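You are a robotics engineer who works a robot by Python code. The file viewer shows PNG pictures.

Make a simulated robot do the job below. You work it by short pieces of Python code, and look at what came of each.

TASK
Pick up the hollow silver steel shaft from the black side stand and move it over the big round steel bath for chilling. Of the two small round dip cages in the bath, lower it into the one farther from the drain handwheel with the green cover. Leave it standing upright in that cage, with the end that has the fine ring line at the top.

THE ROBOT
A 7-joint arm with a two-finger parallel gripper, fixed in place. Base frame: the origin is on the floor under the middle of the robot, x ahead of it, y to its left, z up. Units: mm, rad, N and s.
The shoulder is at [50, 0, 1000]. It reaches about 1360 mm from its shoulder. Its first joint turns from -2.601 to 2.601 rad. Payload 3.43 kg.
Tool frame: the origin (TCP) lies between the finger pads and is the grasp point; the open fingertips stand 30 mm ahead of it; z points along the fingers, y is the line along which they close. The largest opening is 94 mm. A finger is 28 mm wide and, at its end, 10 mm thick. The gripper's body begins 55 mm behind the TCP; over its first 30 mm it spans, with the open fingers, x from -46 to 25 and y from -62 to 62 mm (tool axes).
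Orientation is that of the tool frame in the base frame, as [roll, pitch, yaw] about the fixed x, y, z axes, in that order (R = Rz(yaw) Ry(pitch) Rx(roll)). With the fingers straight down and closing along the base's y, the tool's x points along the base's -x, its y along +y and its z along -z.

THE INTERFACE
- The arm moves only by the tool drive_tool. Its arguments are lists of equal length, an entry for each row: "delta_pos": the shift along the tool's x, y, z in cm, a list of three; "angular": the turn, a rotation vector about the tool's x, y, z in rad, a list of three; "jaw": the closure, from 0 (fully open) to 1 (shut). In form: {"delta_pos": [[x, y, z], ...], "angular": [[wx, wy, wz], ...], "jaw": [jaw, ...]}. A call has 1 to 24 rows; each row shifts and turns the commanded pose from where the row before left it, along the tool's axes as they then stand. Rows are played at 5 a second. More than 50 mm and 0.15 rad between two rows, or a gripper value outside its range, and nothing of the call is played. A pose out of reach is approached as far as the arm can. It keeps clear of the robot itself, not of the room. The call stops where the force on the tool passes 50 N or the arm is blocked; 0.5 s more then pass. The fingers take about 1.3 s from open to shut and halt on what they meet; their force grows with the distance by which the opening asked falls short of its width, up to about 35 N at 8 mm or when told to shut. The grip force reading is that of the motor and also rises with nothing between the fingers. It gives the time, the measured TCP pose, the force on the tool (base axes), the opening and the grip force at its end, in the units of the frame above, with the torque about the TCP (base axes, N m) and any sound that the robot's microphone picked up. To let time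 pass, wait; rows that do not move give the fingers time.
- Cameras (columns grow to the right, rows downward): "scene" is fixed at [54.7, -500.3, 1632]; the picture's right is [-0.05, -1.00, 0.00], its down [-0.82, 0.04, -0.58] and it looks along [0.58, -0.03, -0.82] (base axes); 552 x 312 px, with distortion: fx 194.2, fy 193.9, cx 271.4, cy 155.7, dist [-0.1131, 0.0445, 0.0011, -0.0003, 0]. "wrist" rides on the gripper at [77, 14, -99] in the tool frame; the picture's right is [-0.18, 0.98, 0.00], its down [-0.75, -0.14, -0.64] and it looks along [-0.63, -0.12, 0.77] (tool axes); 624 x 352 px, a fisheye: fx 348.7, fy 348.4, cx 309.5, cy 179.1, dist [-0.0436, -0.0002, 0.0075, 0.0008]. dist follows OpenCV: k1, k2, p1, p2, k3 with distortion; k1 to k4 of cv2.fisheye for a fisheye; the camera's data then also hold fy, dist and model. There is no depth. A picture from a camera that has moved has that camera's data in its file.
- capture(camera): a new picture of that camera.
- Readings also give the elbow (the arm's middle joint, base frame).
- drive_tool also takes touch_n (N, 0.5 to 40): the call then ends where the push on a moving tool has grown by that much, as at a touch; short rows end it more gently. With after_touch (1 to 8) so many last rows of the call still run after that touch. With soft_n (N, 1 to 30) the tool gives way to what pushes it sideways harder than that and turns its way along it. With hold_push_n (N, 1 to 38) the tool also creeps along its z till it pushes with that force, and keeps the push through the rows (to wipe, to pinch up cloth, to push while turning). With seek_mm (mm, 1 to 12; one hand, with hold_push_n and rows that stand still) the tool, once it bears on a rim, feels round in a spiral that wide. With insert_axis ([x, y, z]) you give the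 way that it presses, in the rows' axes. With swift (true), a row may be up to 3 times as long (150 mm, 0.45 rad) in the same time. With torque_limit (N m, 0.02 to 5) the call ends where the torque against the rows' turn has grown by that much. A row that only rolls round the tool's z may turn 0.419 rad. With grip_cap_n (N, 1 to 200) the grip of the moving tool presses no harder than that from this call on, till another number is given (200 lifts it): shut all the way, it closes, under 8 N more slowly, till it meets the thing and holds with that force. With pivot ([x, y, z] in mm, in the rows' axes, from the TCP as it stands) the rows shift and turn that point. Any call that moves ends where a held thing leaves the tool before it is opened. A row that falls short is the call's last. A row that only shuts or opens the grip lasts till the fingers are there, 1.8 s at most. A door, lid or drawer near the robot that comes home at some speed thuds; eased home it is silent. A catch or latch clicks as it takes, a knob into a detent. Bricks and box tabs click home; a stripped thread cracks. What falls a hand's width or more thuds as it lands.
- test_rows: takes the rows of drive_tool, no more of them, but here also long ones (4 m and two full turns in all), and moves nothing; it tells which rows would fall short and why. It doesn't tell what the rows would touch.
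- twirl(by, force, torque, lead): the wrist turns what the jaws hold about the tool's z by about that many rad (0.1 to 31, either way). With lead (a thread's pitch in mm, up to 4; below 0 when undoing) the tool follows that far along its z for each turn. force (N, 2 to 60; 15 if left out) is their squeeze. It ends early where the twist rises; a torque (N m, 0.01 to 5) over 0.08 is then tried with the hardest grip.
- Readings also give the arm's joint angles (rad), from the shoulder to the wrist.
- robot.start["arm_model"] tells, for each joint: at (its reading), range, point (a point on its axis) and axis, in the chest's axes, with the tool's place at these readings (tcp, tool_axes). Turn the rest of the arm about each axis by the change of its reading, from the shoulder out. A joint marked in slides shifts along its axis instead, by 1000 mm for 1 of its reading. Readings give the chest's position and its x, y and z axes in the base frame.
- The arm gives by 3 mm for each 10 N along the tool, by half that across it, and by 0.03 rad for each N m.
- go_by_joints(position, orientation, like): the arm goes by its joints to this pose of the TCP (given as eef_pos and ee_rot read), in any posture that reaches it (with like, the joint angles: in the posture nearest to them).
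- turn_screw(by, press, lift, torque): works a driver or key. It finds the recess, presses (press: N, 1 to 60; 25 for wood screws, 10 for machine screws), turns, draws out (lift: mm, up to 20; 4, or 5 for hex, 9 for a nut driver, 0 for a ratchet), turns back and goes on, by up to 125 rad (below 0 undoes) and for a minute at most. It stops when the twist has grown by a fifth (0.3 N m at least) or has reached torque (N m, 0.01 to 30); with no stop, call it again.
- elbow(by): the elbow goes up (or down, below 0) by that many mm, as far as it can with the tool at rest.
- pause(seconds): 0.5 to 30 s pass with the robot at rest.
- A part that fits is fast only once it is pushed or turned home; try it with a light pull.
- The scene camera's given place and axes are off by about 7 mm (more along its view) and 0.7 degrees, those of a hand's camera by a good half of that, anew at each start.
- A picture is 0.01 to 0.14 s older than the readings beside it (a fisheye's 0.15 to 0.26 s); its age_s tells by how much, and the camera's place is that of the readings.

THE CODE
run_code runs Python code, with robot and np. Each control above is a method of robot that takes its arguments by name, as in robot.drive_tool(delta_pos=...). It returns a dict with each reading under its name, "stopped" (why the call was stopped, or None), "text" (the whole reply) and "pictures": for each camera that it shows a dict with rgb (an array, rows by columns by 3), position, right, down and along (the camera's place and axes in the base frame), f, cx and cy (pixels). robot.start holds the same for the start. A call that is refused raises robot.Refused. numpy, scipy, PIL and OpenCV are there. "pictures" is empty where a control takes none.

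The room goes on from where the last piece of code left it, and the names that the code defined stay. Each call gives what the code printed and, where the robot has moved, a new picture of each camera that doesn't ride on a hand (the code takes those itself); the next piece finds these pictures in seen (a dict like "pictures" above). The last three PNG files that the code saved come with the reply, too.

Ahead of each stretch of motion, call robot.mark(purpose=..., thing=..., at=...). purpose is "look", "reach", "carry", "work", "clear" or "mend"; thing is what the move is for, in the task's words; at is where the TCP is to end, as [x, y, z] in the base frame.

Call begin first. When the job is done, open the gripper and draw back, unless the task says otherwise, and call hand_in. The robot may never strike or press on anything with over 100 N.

Request:
begin()

```text
The code runs in /workdir/runs/start0.
time: 0.0
eef_pos: [937.0, -288.3, 1137.3]
ee_rot: [-3.141, -0.001, -3.141]
contact_force: [0.8, 0.3, 0.4]
moment: [0.0, 0.0, 0.01]
opening: 93.7
grasp_force: 0.0
joint angles: [0.314, 1.918, 0.246, 0.246, 0.0, -1.918, -0.314]
elbow: [849.2, -257.3, 1302.9]
chest position: [0.5, 0.1, 1000.2]
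chest axes: [[1.0, 0.0, 0.0], [0.0, 1.0, 0.0], [0.0, 0.0, 1.0]]
at 0 s; pictures: scene
```

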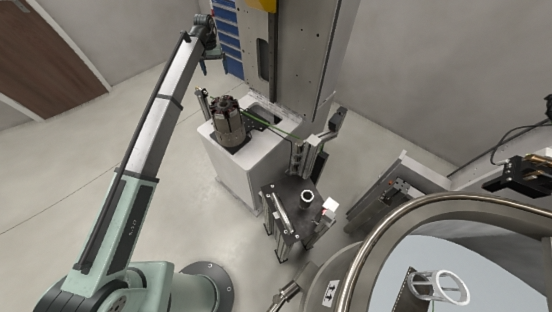

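```python
import cv2, pprint
from PIL import Image
s=robot.start
for k,v in s.items():
    if k!='pictures': print(k, v)
for k,v in s['pictures'].items():
    print(k,{a:b for a,b in v.items() if a!='rgb'})
def save(rgb,name,sc=2,box=None):
    im=Image.fromarray(np.asarray(rgb).astype(np.uint8))
    if box: im=im.crop(box)
    im=im.resize((int(im.width*sc),int(im.height*sc)),Image.BICUBIC)
    im.save(name)
sc0=robot.capture(camera='scene')
w0=robot.capture(camera='wrist')
print(w0.keys())
print({a:b for a,b in w0['pictures']['wrist'].items() if a!='rgb'})
save(sc0['pictures']['scene']['rgb'],'s.png',3)
save(w0['pictures']['wrist']['rgb'],'w.png',2)
```

```text
stopped None
text time: 0.0
eef_pos: [937.0, -288.3, 1137.3]
ee_rot: [-3.141, -0.001, -3.141]
contact_force: [0.8, 0.3, 0.4]
moment: [0.0, 0.0, 0.01]
opening: 93.7
grasp_force: 0.0
joint angles: [0.314, 1.918, 0.246, 0.246, 0.0, -1.918, -0.314]
elbow: [849.2, -257.3, 1302.9]
chest position: [0.5, 0.1, 1000.2]
chest axes: [[1.0, 0.0, 0.0], [0.0, 1.0, 0.0], [0.0, 0.0, 1.0]]
time 0.0
eef_pos [937.0, -288.3, 1137.3]
ee_rot [-3.141, -0.001, -3.141]
contact_force [0.8, 0.3, 0.4]
moment [0.0, 0.0, 0.01]
opening 93.7
grasp_force 0.0
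joint angles [0.314, 1.918, 0.246, 0.246, 0.0, -1.918, -0.314]
elbow [849.2, -257.3, 1302.9]
chest position [0.5, 0.1, 1000.2]
chest axes [[1.0, 0.0, 0.0], [0.0, 1.0, 0.0], [0.0, 0.0, 1.0]]
arm_model {'at': [0.31433, 1.91742, 0.24592, 0.24592, -0.00017, -1.91742, -0.31433], 'range': [[-2.56563, 2.56563], [0.66323, 2.40855], [0.0, 0.33161], [0.0, 0.33161], [-2.86234, 2.86234], [-2.00713, 2.00713], [-3.00197, 3.00197]], 'point': [[50.0, 0.0, -130.0], [50.0, 0.0, 0.0], [609.9, -182.1, 212.6], [847.8, -259.4, 303.0], [847.8, -259.4, 303.0], [937.3, -288.5, 337.0], [937.3, -288.5, 272.0]], 'axis': [[0.0, 0.0, -1.0], [-0.3092, -0.951, 0.0], [0.8944, -0.2908, 0.3397], [0.8944, -0.2908, 0.3397], [0.8944, -0.2908, 0.3397], [-0.3092, -0.951, 0.0001], [0.0, -0.0001, -1.0]], 'slides': [False, False, True, True, False, False, False], 'tcp': [937.3, -288.5, 137.0], 'tool_axes': [[-1.0, 0.0001, 0.0], [0.0001, 1.0, -0.0001], [0.0, -0.0001, -1.0]]}
scene {'position': array([  54.7, -500.3, 1632. ]), 'right': array([-0.0527, -0.9986,  0.    ]), 'down': array([-0.8159,  0.0431, -0.5766]), 'along': array([ 0.5758, -0.0304, -0.817 ]), 'f': 194.2, 'cx': 271.4, 'cy': 155.7, 'fy': 193.9, 'dist': array([-0.1131,  0.0445,  0.0011, -0.0003,  0.    ]), 'model': 'radial', 'age_s': 0.118}
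wrist {'position': array([ 858.7, -275.4, 1236.3]), 'right': array([ 1.833e-01,  9.831e-01, -5.000e-04]), 'down': array([ 0.7538, -0.1403,  0.6419]), 'along': array([ 0.631 , -0.1181, -0.7667]), 'f': 348.7, 'cx': 309.5, 'cy': 179.1, 'fy': 348.4, 'dist': array([-0.0436, -0.0002,  0.0075,  0.0008]), 'model': 'fisheye', 'age_s': 0.177}
dict_keys(['stopped', 'text', 'taken', 'pictures'])
{'position': array([ 858.7, -275.4, 1236.3]), 'right': array([ 1.833e-01,  9.831e-01, -5.000e-04]), 'down': array([ 0.7538, -0.1403,  0.6419]), 'along': array([ 0.631 , -0.1181, -0.7667]), 'f': 348.7, 'cx': 309.5, 'cy': 179.1, 'fy': 348.4, 'dist': array([-0.0436, -0.0002,  0.0075,  0.0008]), 'model': 'fisheye', 'age_s': 0.177}
at 0 s; pictures: s.png, w.png
```

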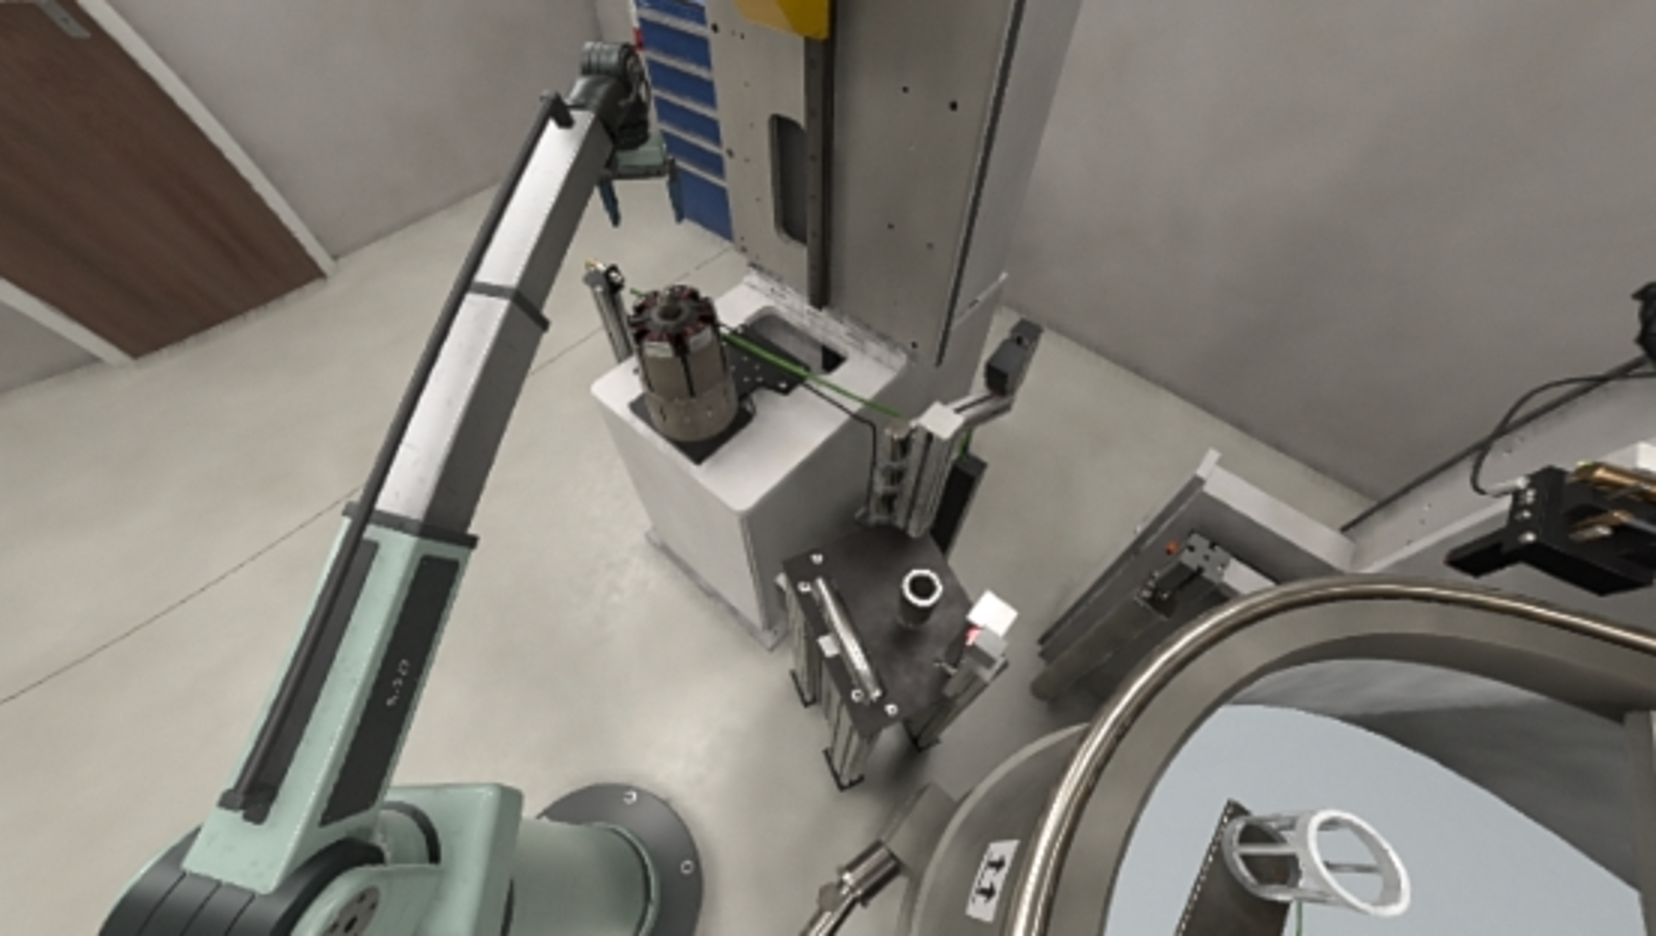

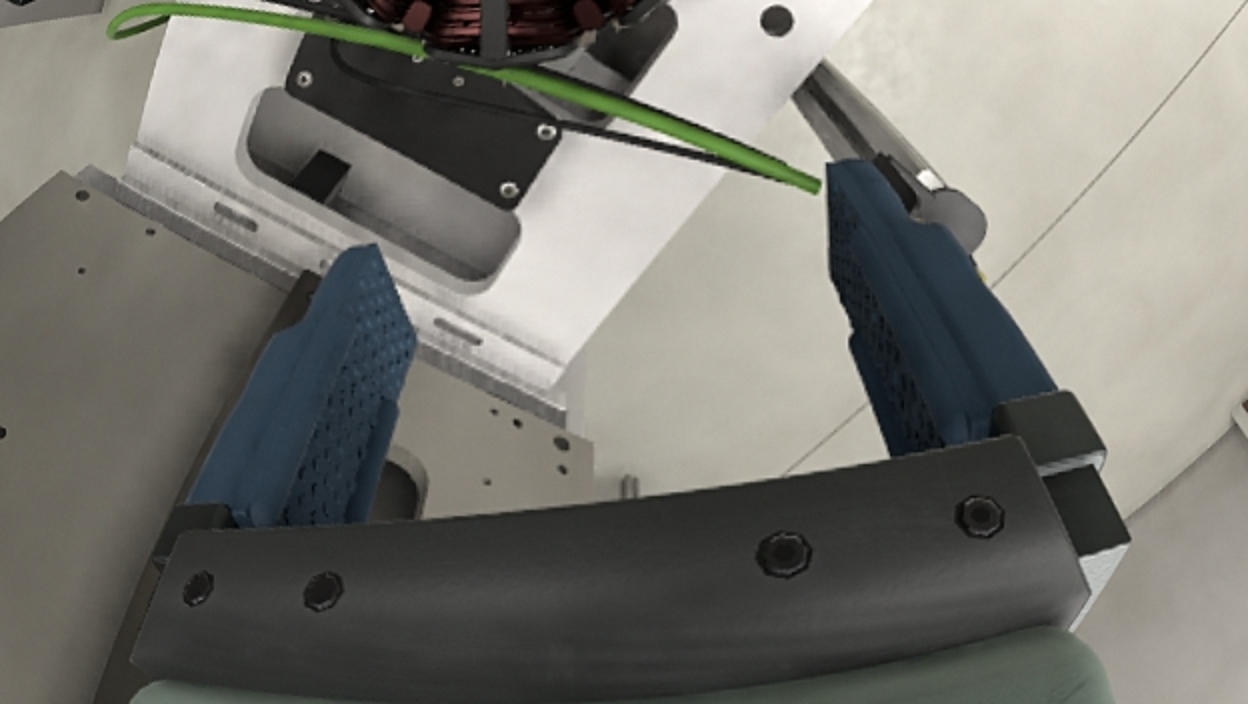

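```python
from scipy.spatial.transform import Rotation as Rot
def ray(p,u,v):
    K=np.array([[p['f'],0,p['cx']],[0,p.get('fy',p['f']),p['cy']],[0,0,1]])
    pt=np.array([[[u,v]]],float)
    if p['model']=='fisheye':
        x,y=cv2.fisheye.undistortPoints(pt,K,np.array(p['dist'],float))[0,0]
    else:
        x,y=cv2.undistortPointsIter(pt,K,np.array(p['dist'],float),None,None,(3,100,1e-9))[0,0]
    d=x*np.array(p['right'])+y*np.array(p['down'])+np.array(p['along'])
    return np.array(p['position'],float),d/np.linalg.norm(d)
def atz(p,u,v,z):
    o,d=ray(p,u,v); return o+d*(z-o[2])/d[2]
def proj(p,P):
    P=np.atleast_2d(np.array(P,float))-np.array(p['position'])
    c=np.stack([P@p['right'],P@p['down'],P@p['along']],1)
    K=np.array([[p['f'],0,p['cx']],[0,p.get('fy',p['f']),p['cy']],[0,0,1]])
    if p['model']=='fisheye':
        r=np.hypot(c[:,0],c[:,1]); th=np.arctan2(r,c[:,2]); k=p['dist']
        td=th*(1+k[0]*th**2+k[1]*th**4+k[2]*th**6+k[3]*th**8)
        return np.stack([K[0,0]*td*c[:,0]/np.maximum(r,1e-9)+K[0,2],K[1,1]*td*c[:,1]/np.maximum(r,1e-9)+K[1,2]],1)
    return cv2.projectPoints(c,np.zeros(3),np.zeros(3),K,np.array(p['dist'],float))[0][:,0]
def tri(rs):
    A=np.zeros((3,3));b=np.zeros(3)
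    for o,d in rs:
        M=np.eye(3)-np.outer(d,d);A+=M;b+=M@o
    P=np.linalg.solve(A,b)
    return P,[np.linalg.norm(np.cross(P-o,d)) for o,d in rs]
S0=sc0['pictures']['scene']
ims=[robot.capture(camera='scene')['pictures']['scene']['rgb'].astype(float) for i in range(8)]
av=np.mean(ims,0)
save(av,'a.png',9,(240,150,370,270))
save(av,'b.png',5,(300,130,552,312))
save(av,'c.png',6,(180,60,370,200))
for z in (600,700,800,900,1000,1100): print(z,atz(S0,307,196,z).round(),atz(S0,452,287,z).round(),atz(S0,420,286,z).round())
```

```text
600 [ 490. -727.  600.] [   -2. -1333.   600.] [    8. -1188.   600.]
700 [ 447. -705.  700.] [    3. -1252.   700.] [   12. -1121.   700.]
800 [ 405. -683.  800.] [    9. -1171.   800.] [   17. -1055.   800.]
900 [ 363. -661.  900.] [   14. -1091.   900.] [  21. -988.  900.]
1000 [ 321. -639. 1000.] [   20. -1010.  1000.] [  26. -922. 1000.]
1100 [ 279. -617. 1100.] [  25. -929. 1100.] [  30. -855. 1100.]
at 0 s; pictures: a.png, b.png, c.png
```

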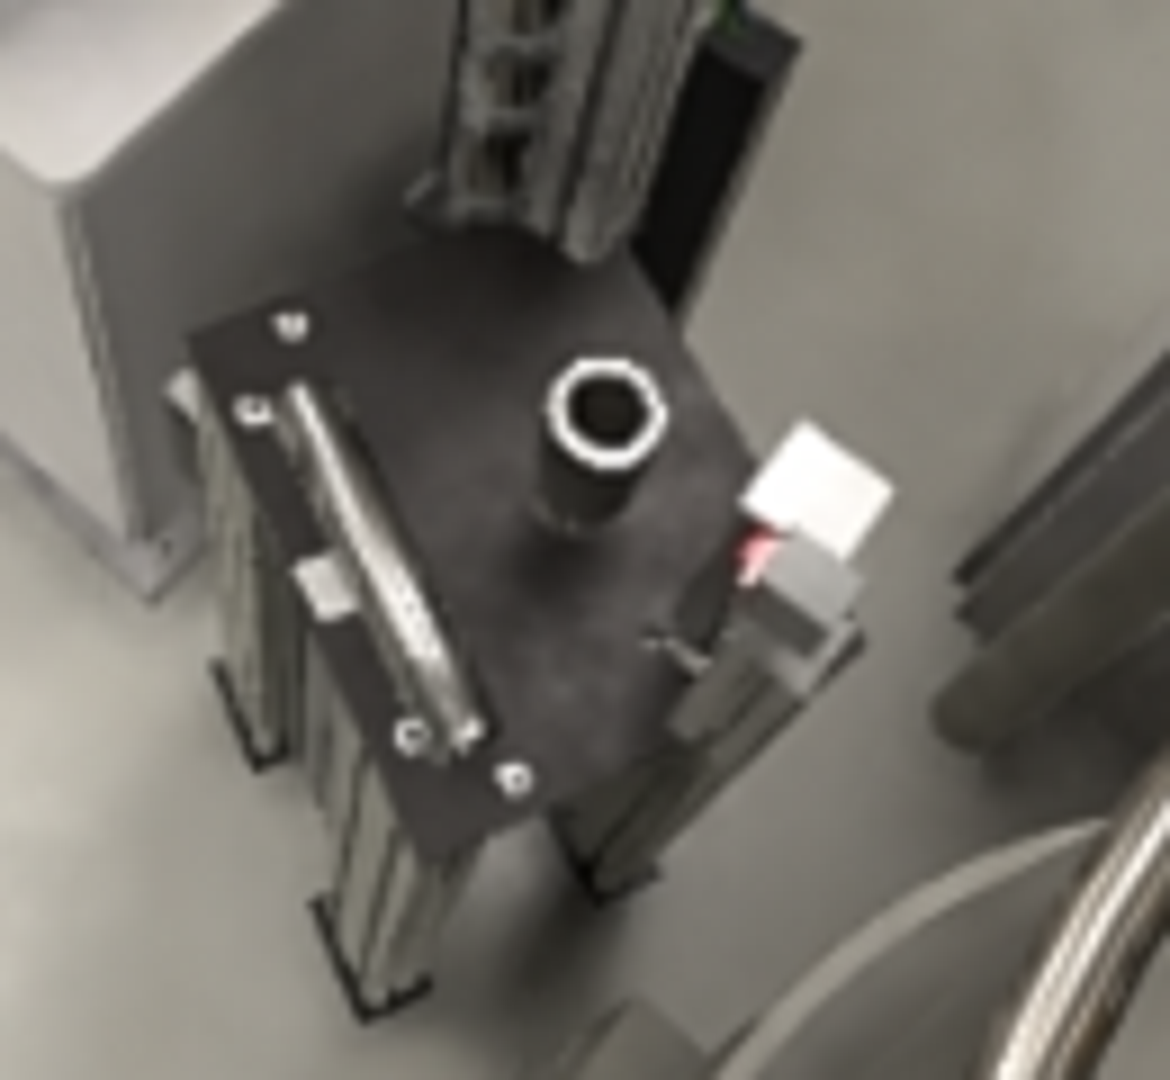

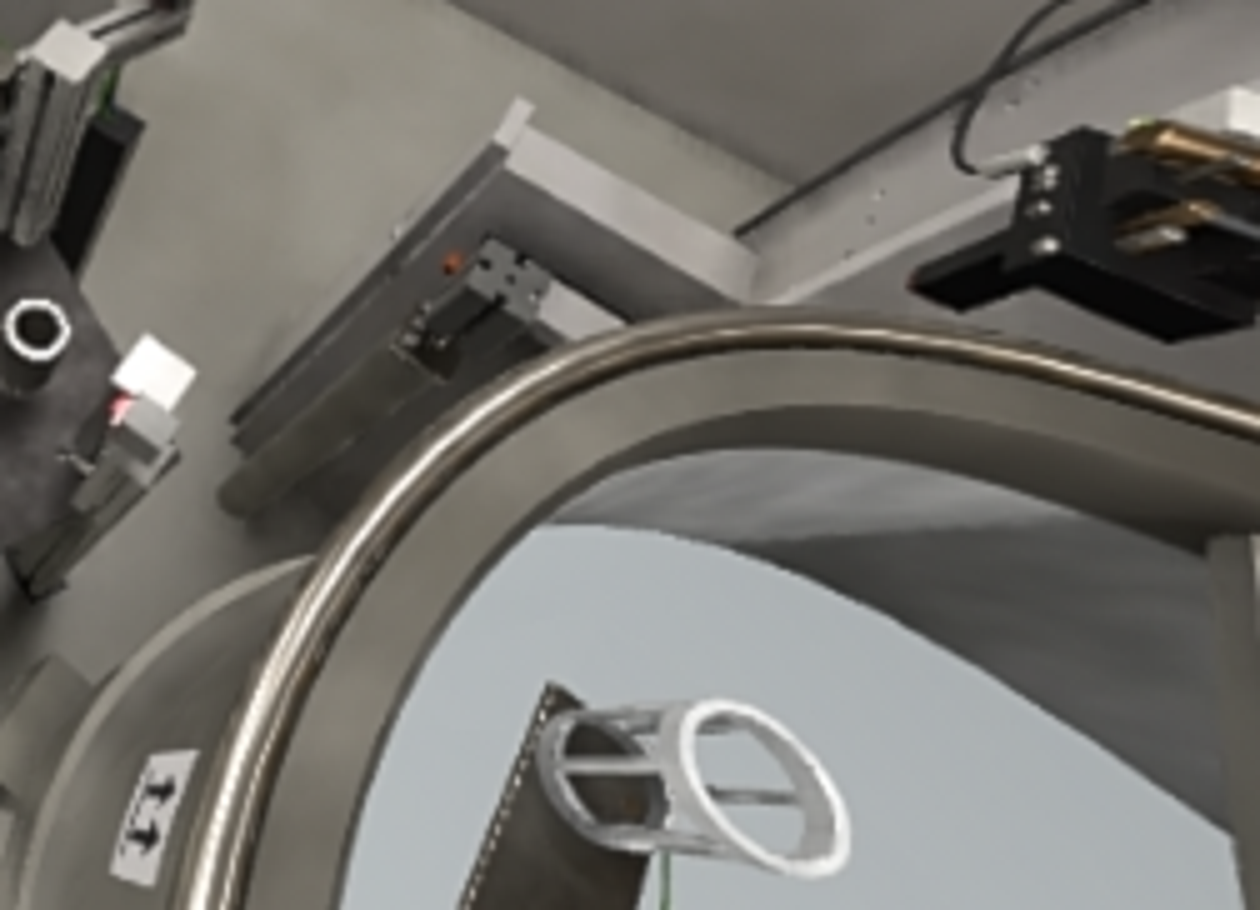

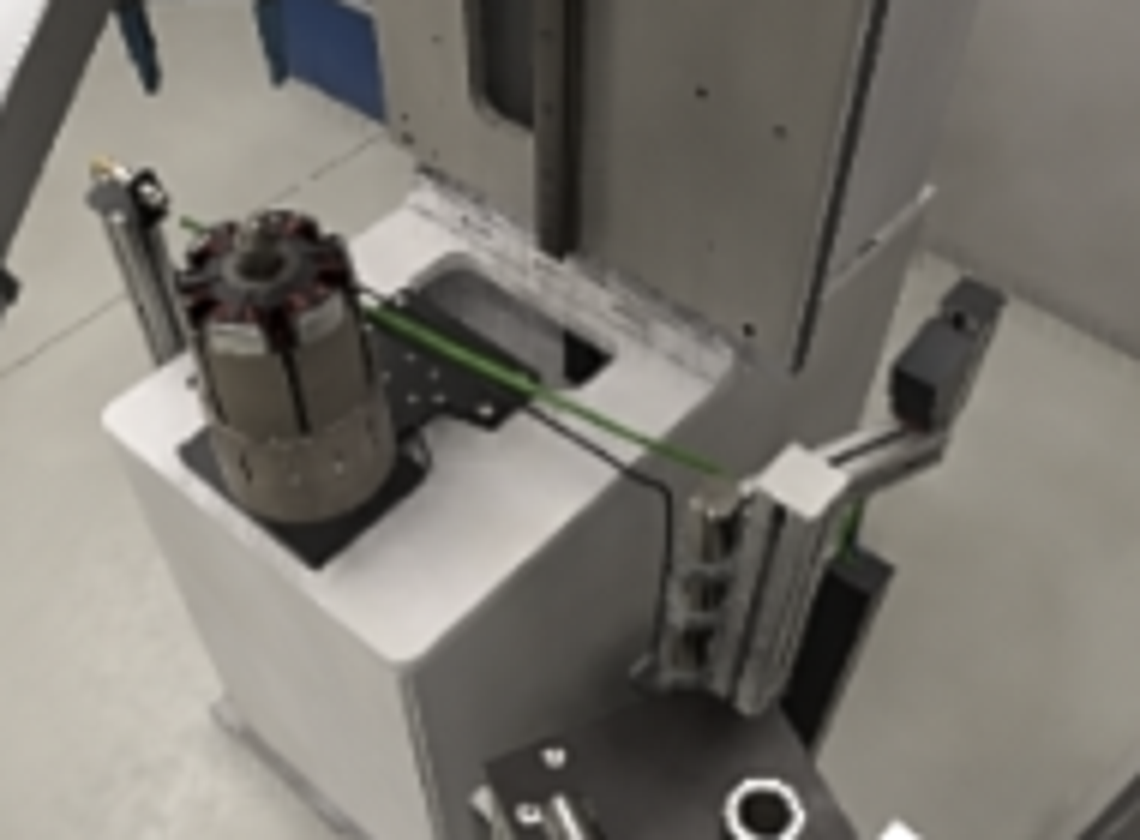

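```python
def A(x,y): return (240+x/9-0.5+0.0,150+y/9-0.5)
def vert(p,pb,zb,pt):
    B=atz(p,*pb,zb); o,d=ray(p,*pt)
    P,e=tri([(B,np.array([0,0,1.])),(o,d)])
    return B.round(),P.round(),np.round(e)
print(vert(S0,A(368,1015),0,A(440,860)))
print(vert(S0,A(215,665),0,A(188,338)))
print(vert(S0,A(605,895),0,A(800,690)))
for z in (600,650,700,750,800):
    print(z,'shaft',vert(S0,A(585,482),z,A(607,412)), 'post',vert(S0,A(585,262),z,(180+810/6,60+515/6)))
    print([atz(S0,*A(*q),z).round() for q in [(188,338),(440,860),(630,245),(760,470)]])
# press base
print(vert(S0,(772/3,645/3),0,(742/3,512/3)))
print(proj(S0,[[937,-288.3-50,1107],[937,-288.3+50,1107]])*3)
```

```text
(array([ 213., -577.,    0.]), array([ 211., -580.,  727.]), array([3., 3.]))
(array([ 518., -458.,    0.]), array([ 518., -462.,  687.]), array([4., 4.]))
(array([ 296., -790.,    0.]), array([ 295., -792.,  673.]), array([2., 2.]))
600 shaft (array([ 448., -706.,  600.]), array([ 449., -705.,  705.]), array([1., 1.])) post (array([ 602., -729.,  600.]), array([ 602., -731.,  922.]), array([2., 2.]))
[array([ 561., -462.,  600.]), array([ 232., -595.,  600.]), array([ 614., -762.,  600.]), array([ 449., -818.,  600.])]
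650 shaft (array([ 429., -697.,  650.]), array([ 430., -695.,  750.]), array([1., 1.])) post (array([ 576., -718.,  650.]), array([ 575., -720.,  957.]), array([2., 2.]))
[array([ 536., -464.,  650.]), array([ 223., -590.,  650.]), array([ 587., -749.,  650.]), array([ 430., -802.,  650.])]
700 shaft (array([ 410., -687.,  700.]), array([ 411., -685.,  795.]), array([1., 1.])) post (array([ 549., -707.,  700.]), array([ 549., -709.,  991.]), array([2., 2.]))
[array([ 512., -466.,  700.]), array([ 214., -586.,  700.]), array([ 559., -736.,  700.]), array([ 411., -787.,  700.])]
750 shaft (array([ 391., -677.,  750.]), array([ 391., -676.,  840.]), array([1., 1.])) post (array([ 523., -696.,  750.]), array([ 522., -698., 1025.]), array([2., 2.]))
[array([ 487., -468.,  750.]), array([ 206., -581.,  750.]), array([ 532., -724.,  750.]), array([ 392., -772.,  750.])]
800 shaft (array([ 372., -667.,  800.]), array([ 372., -666.,  885.]), array([1., 1.])) post (array([ 496., -685.,  800.]), array([ 496., -686., 1060.]), array([2., 2.]))
[array([ 463., -470.,  800.]), array([ 197., -576.,  800.]), array([ 505., -711.,  800.]), array([ 373., -756.,  800.])]
(array([ 592., -409.,    0.]), array([ 591., -404.,  743.]), array([4., 4.]))
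[[687.32177798 217.84943183]
 [626.85313743 220.97447488]]
at 0 s; pictures: none, as the robot has not moved
```

```python
def C(x,y): return (180+x/6-0.5,60+y/6-0.5)
print('rotor',vert(S0,C(305,455),745,C(262,265)))
print('sensor',[atz(S0,*C(950,320),z).round() for z in (990,1050,1100)])
state={'r':robot.start}
def cur():
    r=state['r']; return np.array(r['eef_pos'],float),Rot.from_euler('xyz',r['ee_rot'])
def down(az,lean=0):
    # fingers down, tool -x toward azimuth az (deg); lean>0 tips the fingers toward az
    return Rot.from_euler('z',az,degrees=True)*Rot.from_euler('y',-lean,degrees=True)*Rot.from_matrix(np.diag([-1,1,-1.]))
from scipy.interpolate import PchipInterpolator
from scipy.spatial.transform import Slerp
def plan(wps,step=40,astep=0.12,ease=True,nmin=2):
    p0,R0=cur()
    Ps=[p0]+[np.array(w[0],float) for w in wps]; Rs=[R0]+[w[1] for w in wps]
    t=[0]
    for i in range(1,len(Ps)):
        t.append(t[-1]+max(np.linalg.norm(Ps[i]-Ps[i-1])/step,(Rs[i-1].inv()*Rs[i]).magnitude()/astep,1e-3))
    f=PchipInterpolator(t,np.array(Ps)); sl=Slerp(t,Rot.concatenate(Rs))
    n=max(nmin,int(np.ceil(t[-1]+(1.5 if ease else 0))))
    w=np.ones(n)
    if ease and n>=4: w[0]=0.5;w[-1]=0.3;w[-2]=0.7
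    ts=np.clip(np.concatenate([[0],np.cumsum(w)/w.sum()*t[-1]]),0,t[-1])
    dp=[];an=[]
    for a,b in zip(ts[:-1],ts[1:]):
        Ra=sl(a);dp.append((Ra.inv().apply(f(b)-f(a))/10).tolist());an.append((Ra.inv()*sl(b)).as_rotvec().tolist())
    return dp,an
def show(r):
    print({k:r.get(k) for k in ('stopped','time','eef_pos','ee_rot','contact_force','moment','opening','grasp_force','joint angles')})
    for l in r['text'].split('\n'):
        if not any(l.startswith(k) for k in ('time','eef_pos','ee_rot','contact_force','moment','opening','grasp_force','joint angles','elbow','chest')): print(l)
def go(wps,jaw,step=40,astep=0.12,ease=True,test=False,**kw):
    dp,an=plan(wps,step,astep,ease)
    if test:
        print(len(dp),robot.test_rows(delta_pos=dp[:24],angular=an[:24],jaw=[jaw]*len(dp[:24]))['text']);return
    for i in range(0,len(dp),24):
        r=robot.drive_tool(delta_pos=dp[i:i+24],angular=an[i:i+24],jaw=[jaw]*len(dp[i:i+24]),**kw)
        state['r']=r
        if r['stopped']: break
    show(r);return r
def snap(cam='wrist',n=6):
    ps=[robot.capture(camera=cam)['pictures'][cam] for i in range(n+1)][1:]
    p=dict(ps[-1]);p['rgb']=np.mean([q['rgb'].astype(float) for q in ps],0);return p
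W1=[([700,-385,1125],down(-50)),([480,-480,1040],down(-100))]
go(W1,0,test=True)
```

```text
rotor (array([ 845., -292.,  745.]), array([ 845., -294.,  989.]), array([2., 2.]))
sensor [array([ 748., -863.,  990.]), array([ 683., -829., 1050.]), array([ 629., -801., 1100.])]
17 every row is in reach
at 0 s; pictures: scene
```

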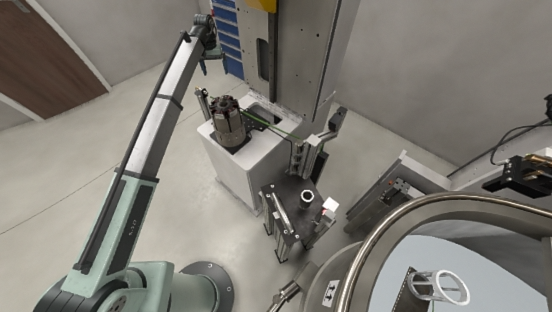

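```python
robot.mark(purpose='reach',thing='hollow silver steel shaft',at=[411,-685,785])
go(W1,0)
w1=snap(); s1=snap('scene')
save(w1['rgb'],'w.png',2.5)
```

```text
{'stopped': None, 'time': 3.8, 'eef_pos': [481.1, -481.7, 1038.5], 'ee_rot': [3.138, 0.002, 1.393], 'contact_force': [0.2, -0.8, -0.4], 'moment': [0.01, -0.04, 0.01], 'opening': 93.7, 'grasp_force': 0.0, 'joint angles': [0.843, 1.925, 0.094, 0.094, 0.002, -1.922, 0.906]}
joints allow a turn about the tool's z of: [2.094, -3.84]
at 4 s; pictures: scene, w.png
```

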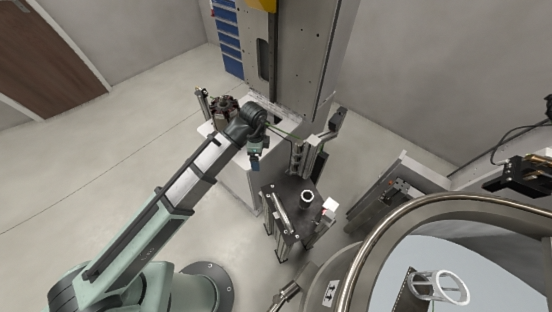

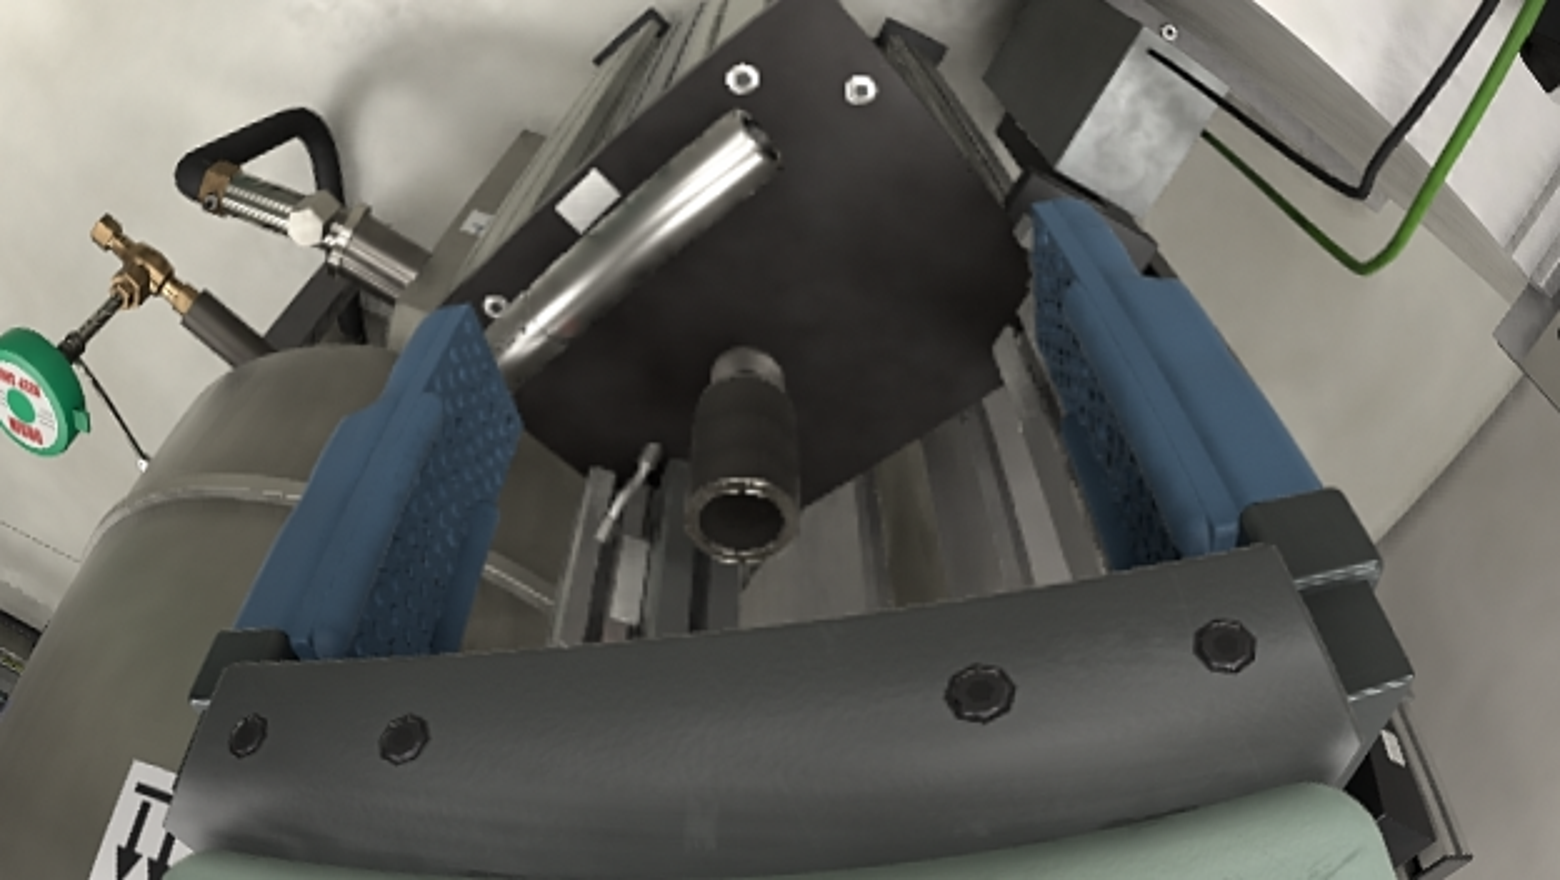

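```python
save(w1['rgb'],'a.png',8,(170,10,360,170))
save(s1['rgb'],'b.png',14,(255,175,315,250))
def Wp(x,y,sc=2.5): return (x/sc-0.5,y/sc-0.5)
print('sleeve top',tri([ray(w1,*Wp(742,520)),ray(S0,*A(607,412))]))
print('bolt1',tri([ray(w1,*Wp(742,78)),ray(S0,*A(252,410))]))
print('bolt2',tri([ray(w1,*Wp(860,90)),ray(S0,*A(291,323))]))
print('bolt3',tri([ray(w1,*Wp(495,306)),ray(S0,*A(412,735))]))
print('block',tri([ray(w1,*Wp(588,202)),ray(S0,*A(326,588))]))
print('wheel',[atz(w1,*Wp(22,408),z).round() for z in (200,300,400,500,600)])
```

```text
sleeve top (array([ 391.02702074, -674.28775509,  842.69460727]), [np.float64(0.4503093115449607), np.float64(0.45030931154523435)])
bolt1 (array([ 453.30803712, -505.02315065,  728.58720464]), [np.float64(3.6187802210359563), np.float64(3.6187802210358733)])
bolt2 (array([ 503.69601108, -529.04540107,  733.60792738]), [np.float64(3.4209677625996835), np.float64(3.420967762599624)])
bolt3 (array([ 273.01578124, -576.9160354 ,  719.82165231]), [np.float64(1.7188141246203152), np.float64(1.718814124620472)])
block (array([ 352.68566762, -539.62650911,  719.98409965]), [np.float64(3.26356707793099), np.float64(3.2635670779309773)])
wheel [array([-1061.,  -540.,   200.]), array([-894., -526.,  300.]), array([-726., -512.,  400.]), array([-559., -498.,  500.]), array([-391., -484.,  600.])]
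at 4 s; pictures: a.png, b.png
```

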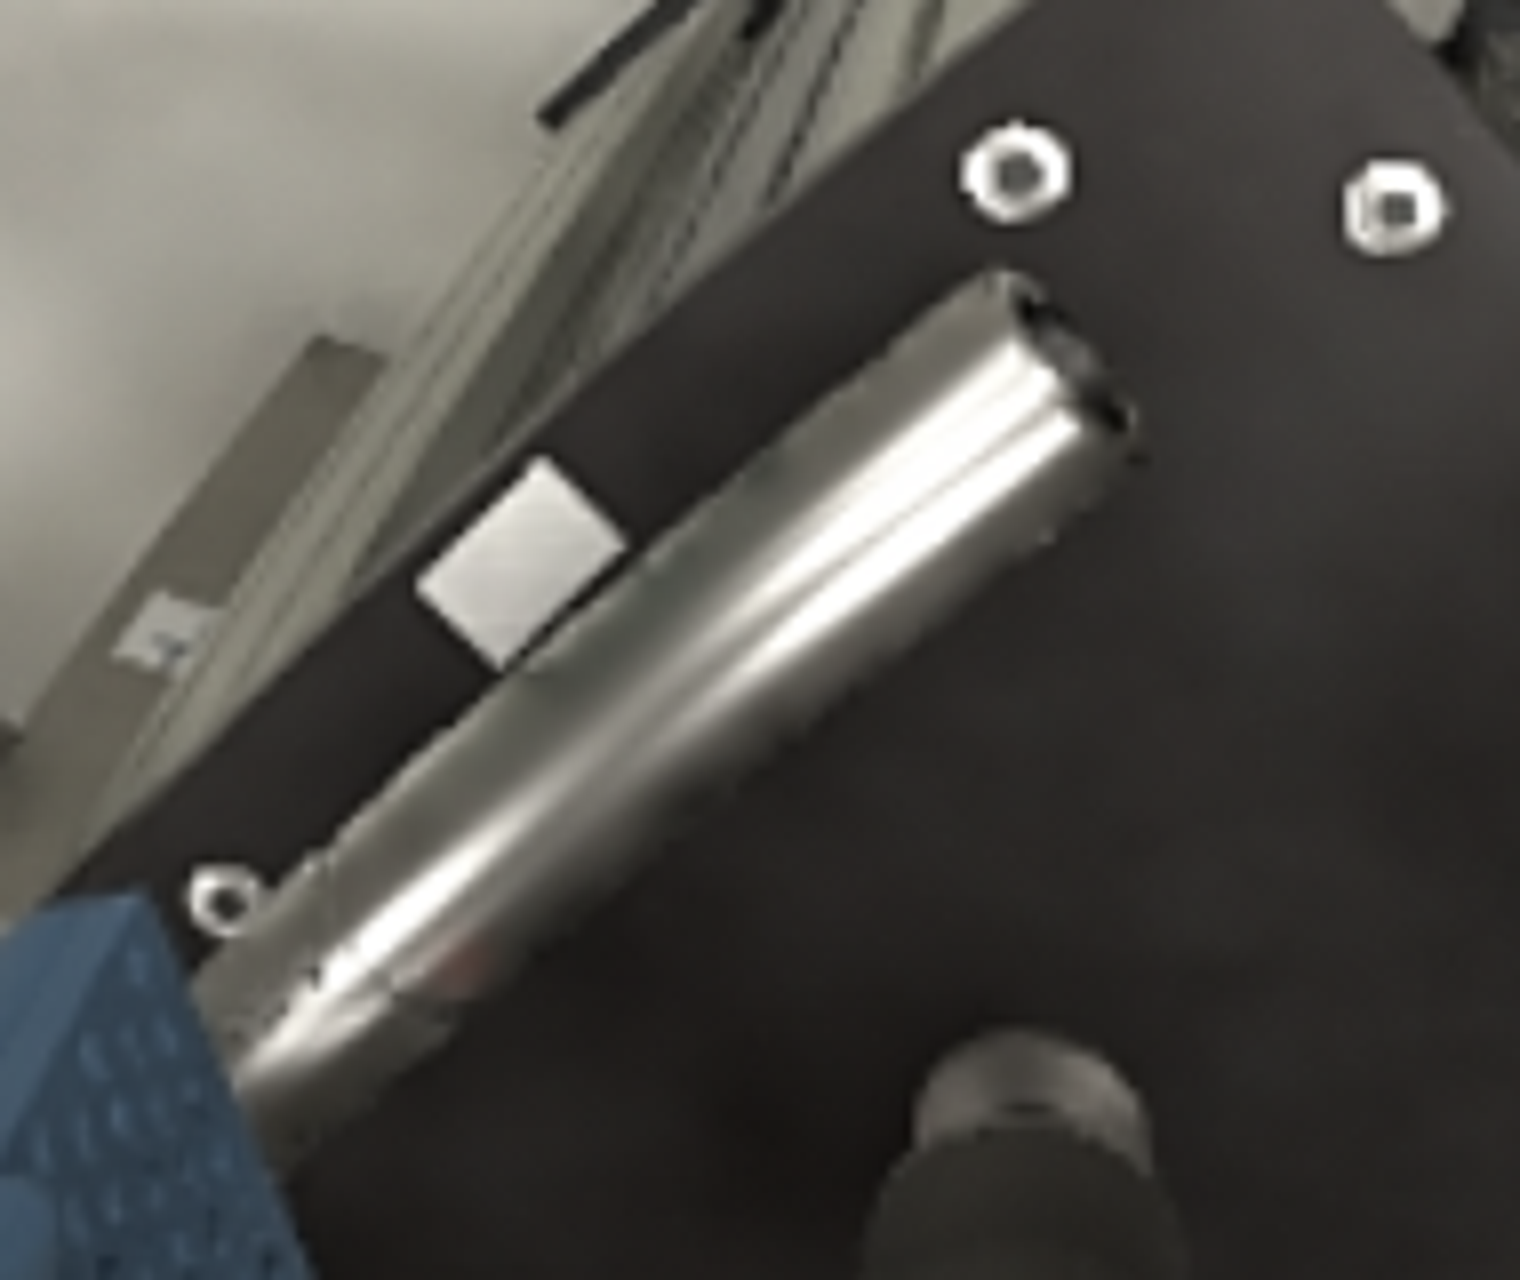

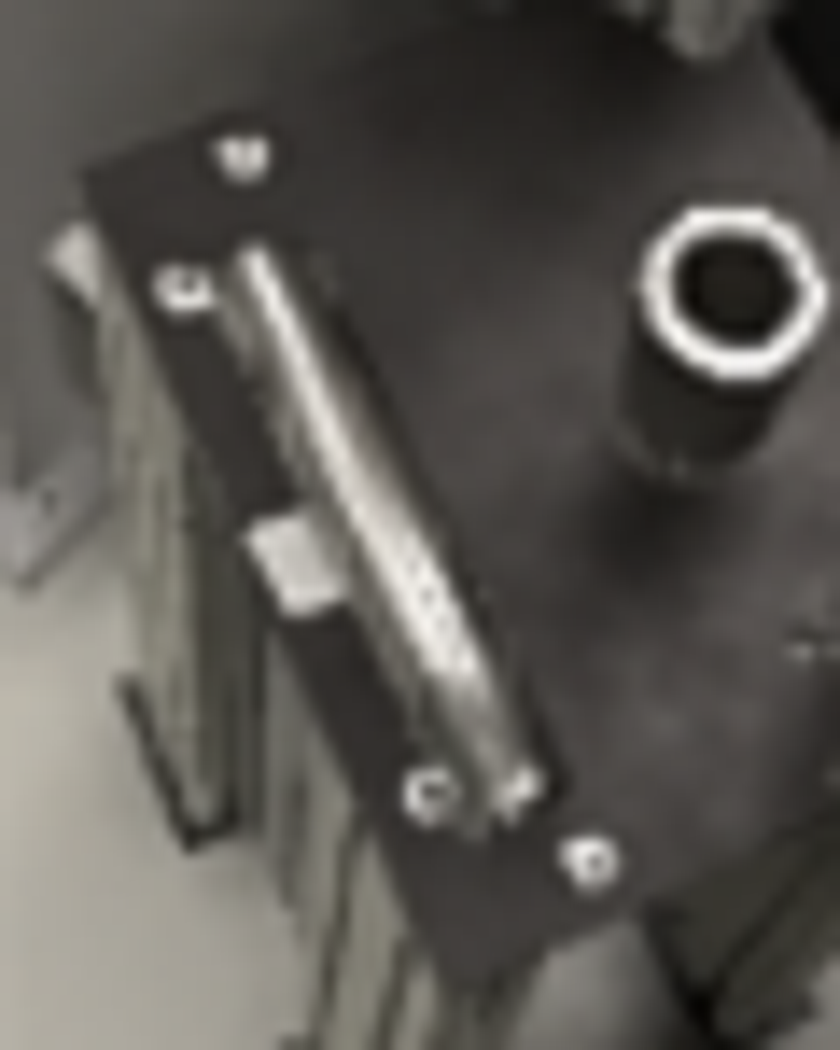

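```python
def B(x,y): return (300+x/5-0.5,130+y/5-0.5)
print('label',tri([ray(w1,*Wp(135,760)),ray(S0,*B(110,875))]))
save(s1['rgb'],'a.png',8,(255,230,400,312))
save(w1['rgb'],'b.png',5,(0,20,260,352))
save(s1['rgb'],'c.png',12,(385,250,485,312))
from scipy.optimize import least_squares
def circ(p,pts,z):
    Q=np.array([atz(p,*q,z)[:2] for q in pts])
    Aa=np.c_[2*Q,np.ones(len(Q))];s=np.linalg.lstsq(Aa,(Q**2).sum(1),rcond=None)[0]
    R=np.sqrt(s[2]+s[0]**2+s[1]**2);return s[:2].round(1),R.round(1),np.std(np.linalg.norm(Q-s[:2],axis=1)).round(2)
rim=[B(*q) for q in [(205,900),(240,750),(310,610),(400,490),(500,410),(620,350),(760,325),(900,335),(1050,365),(1250,415)]]
inner=[B(*q) for q in [(345,900),(375,750),(450,610),(530,525),(620,465),(750,447),(900,460),(1050,500),(1200,550)]]
weld=[B(*q) for q in [(10,880),(40,790),(100,690),(190,615),(300,562)]]
liq=[B(*q) for q in [(540,523),(650,530),(750,555),(900,620),(1050,710),(1230,835)]]
cage=[B(*q) for q in [(680,735),(715,700),(770,715),(825,770),(850,830),(815,875),(760,860),(700,800)]]
for z in (900,1000,1050,1100,1150,1200):
    print(z,'rim',circ(S0,rim,z),'inner',circ(S0,inner,z),'cage',circ(S0,cage,z))
for z in (400,500,600,700,800,900): print(z,'weld',circ(S0,weld,z),'liq',circ(S0,liq,z), circ(w1,[Wp(*q) for q in [(85,545),(130,505),(200,487),(290,493),(490,565),(550,600)]],z))
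```

```text
label (array([   1.12417067, -641.42039305,  957.81606817]), [np.float64(0.14390691116298324), np.float64(0.1439069111632887)])
900 rim (array([ -324.7, -1280.5]), np.float64(649.7), np.float64(2.03)) inner (array([ -240.7, -1213. ]), np.float64(469.2), np.float64(2.27)) cage (array([   17.4, -1091.4]), np.float64(45.4), np.float64(0.56))
1000 rim (array([ -272.9, -1174. ]), np.float64(560.9), np.float64(1.75)) inner (array([ -200.4, -1115.6]), np.float64(405.1), np.float64(1.96)) cage (array([   22.5, -1010.6]), np.float64(39.2), np.float64(0.48))
1050 rim (array([ -247. , -1120.7]), np.float64(516.6), np.float64(1.61)) inner (array([ -180.2, -1066.9]), np.float64(373.1), np.float64(1.8)) cage (array([  25. , -970.2]), np.float64(36.1), np.float64(0.44))
1100 rim (array([ -221.1, -1067.4]), np.float64(472.2), np.float64(1.47)) inner (array([ -160. , -1018.3]), np.float64(341.0), np.float64(1.65)) cage (array([  27.6, -929.9]), np.float64(33.0), np.float64(0.41))
1150 rim (array([ -195.2, -1014.1]), np.float64(427.8), np.float64(1.33)) inner (array([-139.8, -969.6]), np.float64(309.0), np.float64(1.49)) cage (array([  30.1, -889.5]), np.float64(29.9), np.float64(0.37))
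1200 rim (array([-169.2, -960.8]), np.float64(383.4), np.float64(1.2)) inner (array([-119.6, -920.9]), np.float64(276.9), np.float64(1.34)) cage (array([  32.7, -849.1]), np.float64(26.8), np.float64(0.33))
400 weld (array([ -251. , -1110.5]), np.float64(505.0), np.float64(2.18)) liq (array([ -351.8, -1375.8]), np.float64(621.2), np.float64(1.57)) (array([ -662.6, -1363.8]), np.float64(626.3), np.float64(2.51))
500 weld (array([ -226.2, -1061. ]), np.float64(464.1), np.float64(2.0)) liq (array([ -318.8, -1304.8]), np.float64(570.8), np.float64(1.44)) (array([ -503.7, -1234.1]), np.float64(541.2), np.float64(2.17))
600 weld (array([ -201.4, -1011.5]), np.float64(423.1), np.float64(1.83)) liq (array([ -285.8, -1233.7]), np.float64(520.4), np.float64(1.31)) (array([ -344.9, -1104.5]), np.float64(456.2), np.float64(1.83))
700 weld (array([-176.6, -961.9]), np.float64(382.1), np.float64(1.65)) liq (array([ -252.8, -1162.6]), np.float64(470.0), np.float64(1.19)) (array([-186. , -974.9]), np.float64(371.2), np.float64(1.49))
800 weld (array([-151.7, -912.4]), np.float64(341.1), np.float64(1.47)) liq (array([ -219.8, -1091.6]), np.float64(419.5), np.float64(1.06)) (array([ -27.2, -845.3]), np.float64(286.1), np.float64(1.15))
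900 weld (array([-126.9, -862.9]), np.float64(300.1), np.float64(1.3)) liq (array([ -186.8, -1020.5]), np.float64(369.1), np.float64(0.93)) (array([ 131.7, -715.7]), np.float64(201.1), np.float64(0.81))
at 4 s; pictures: a.png, b.png, c.png
```

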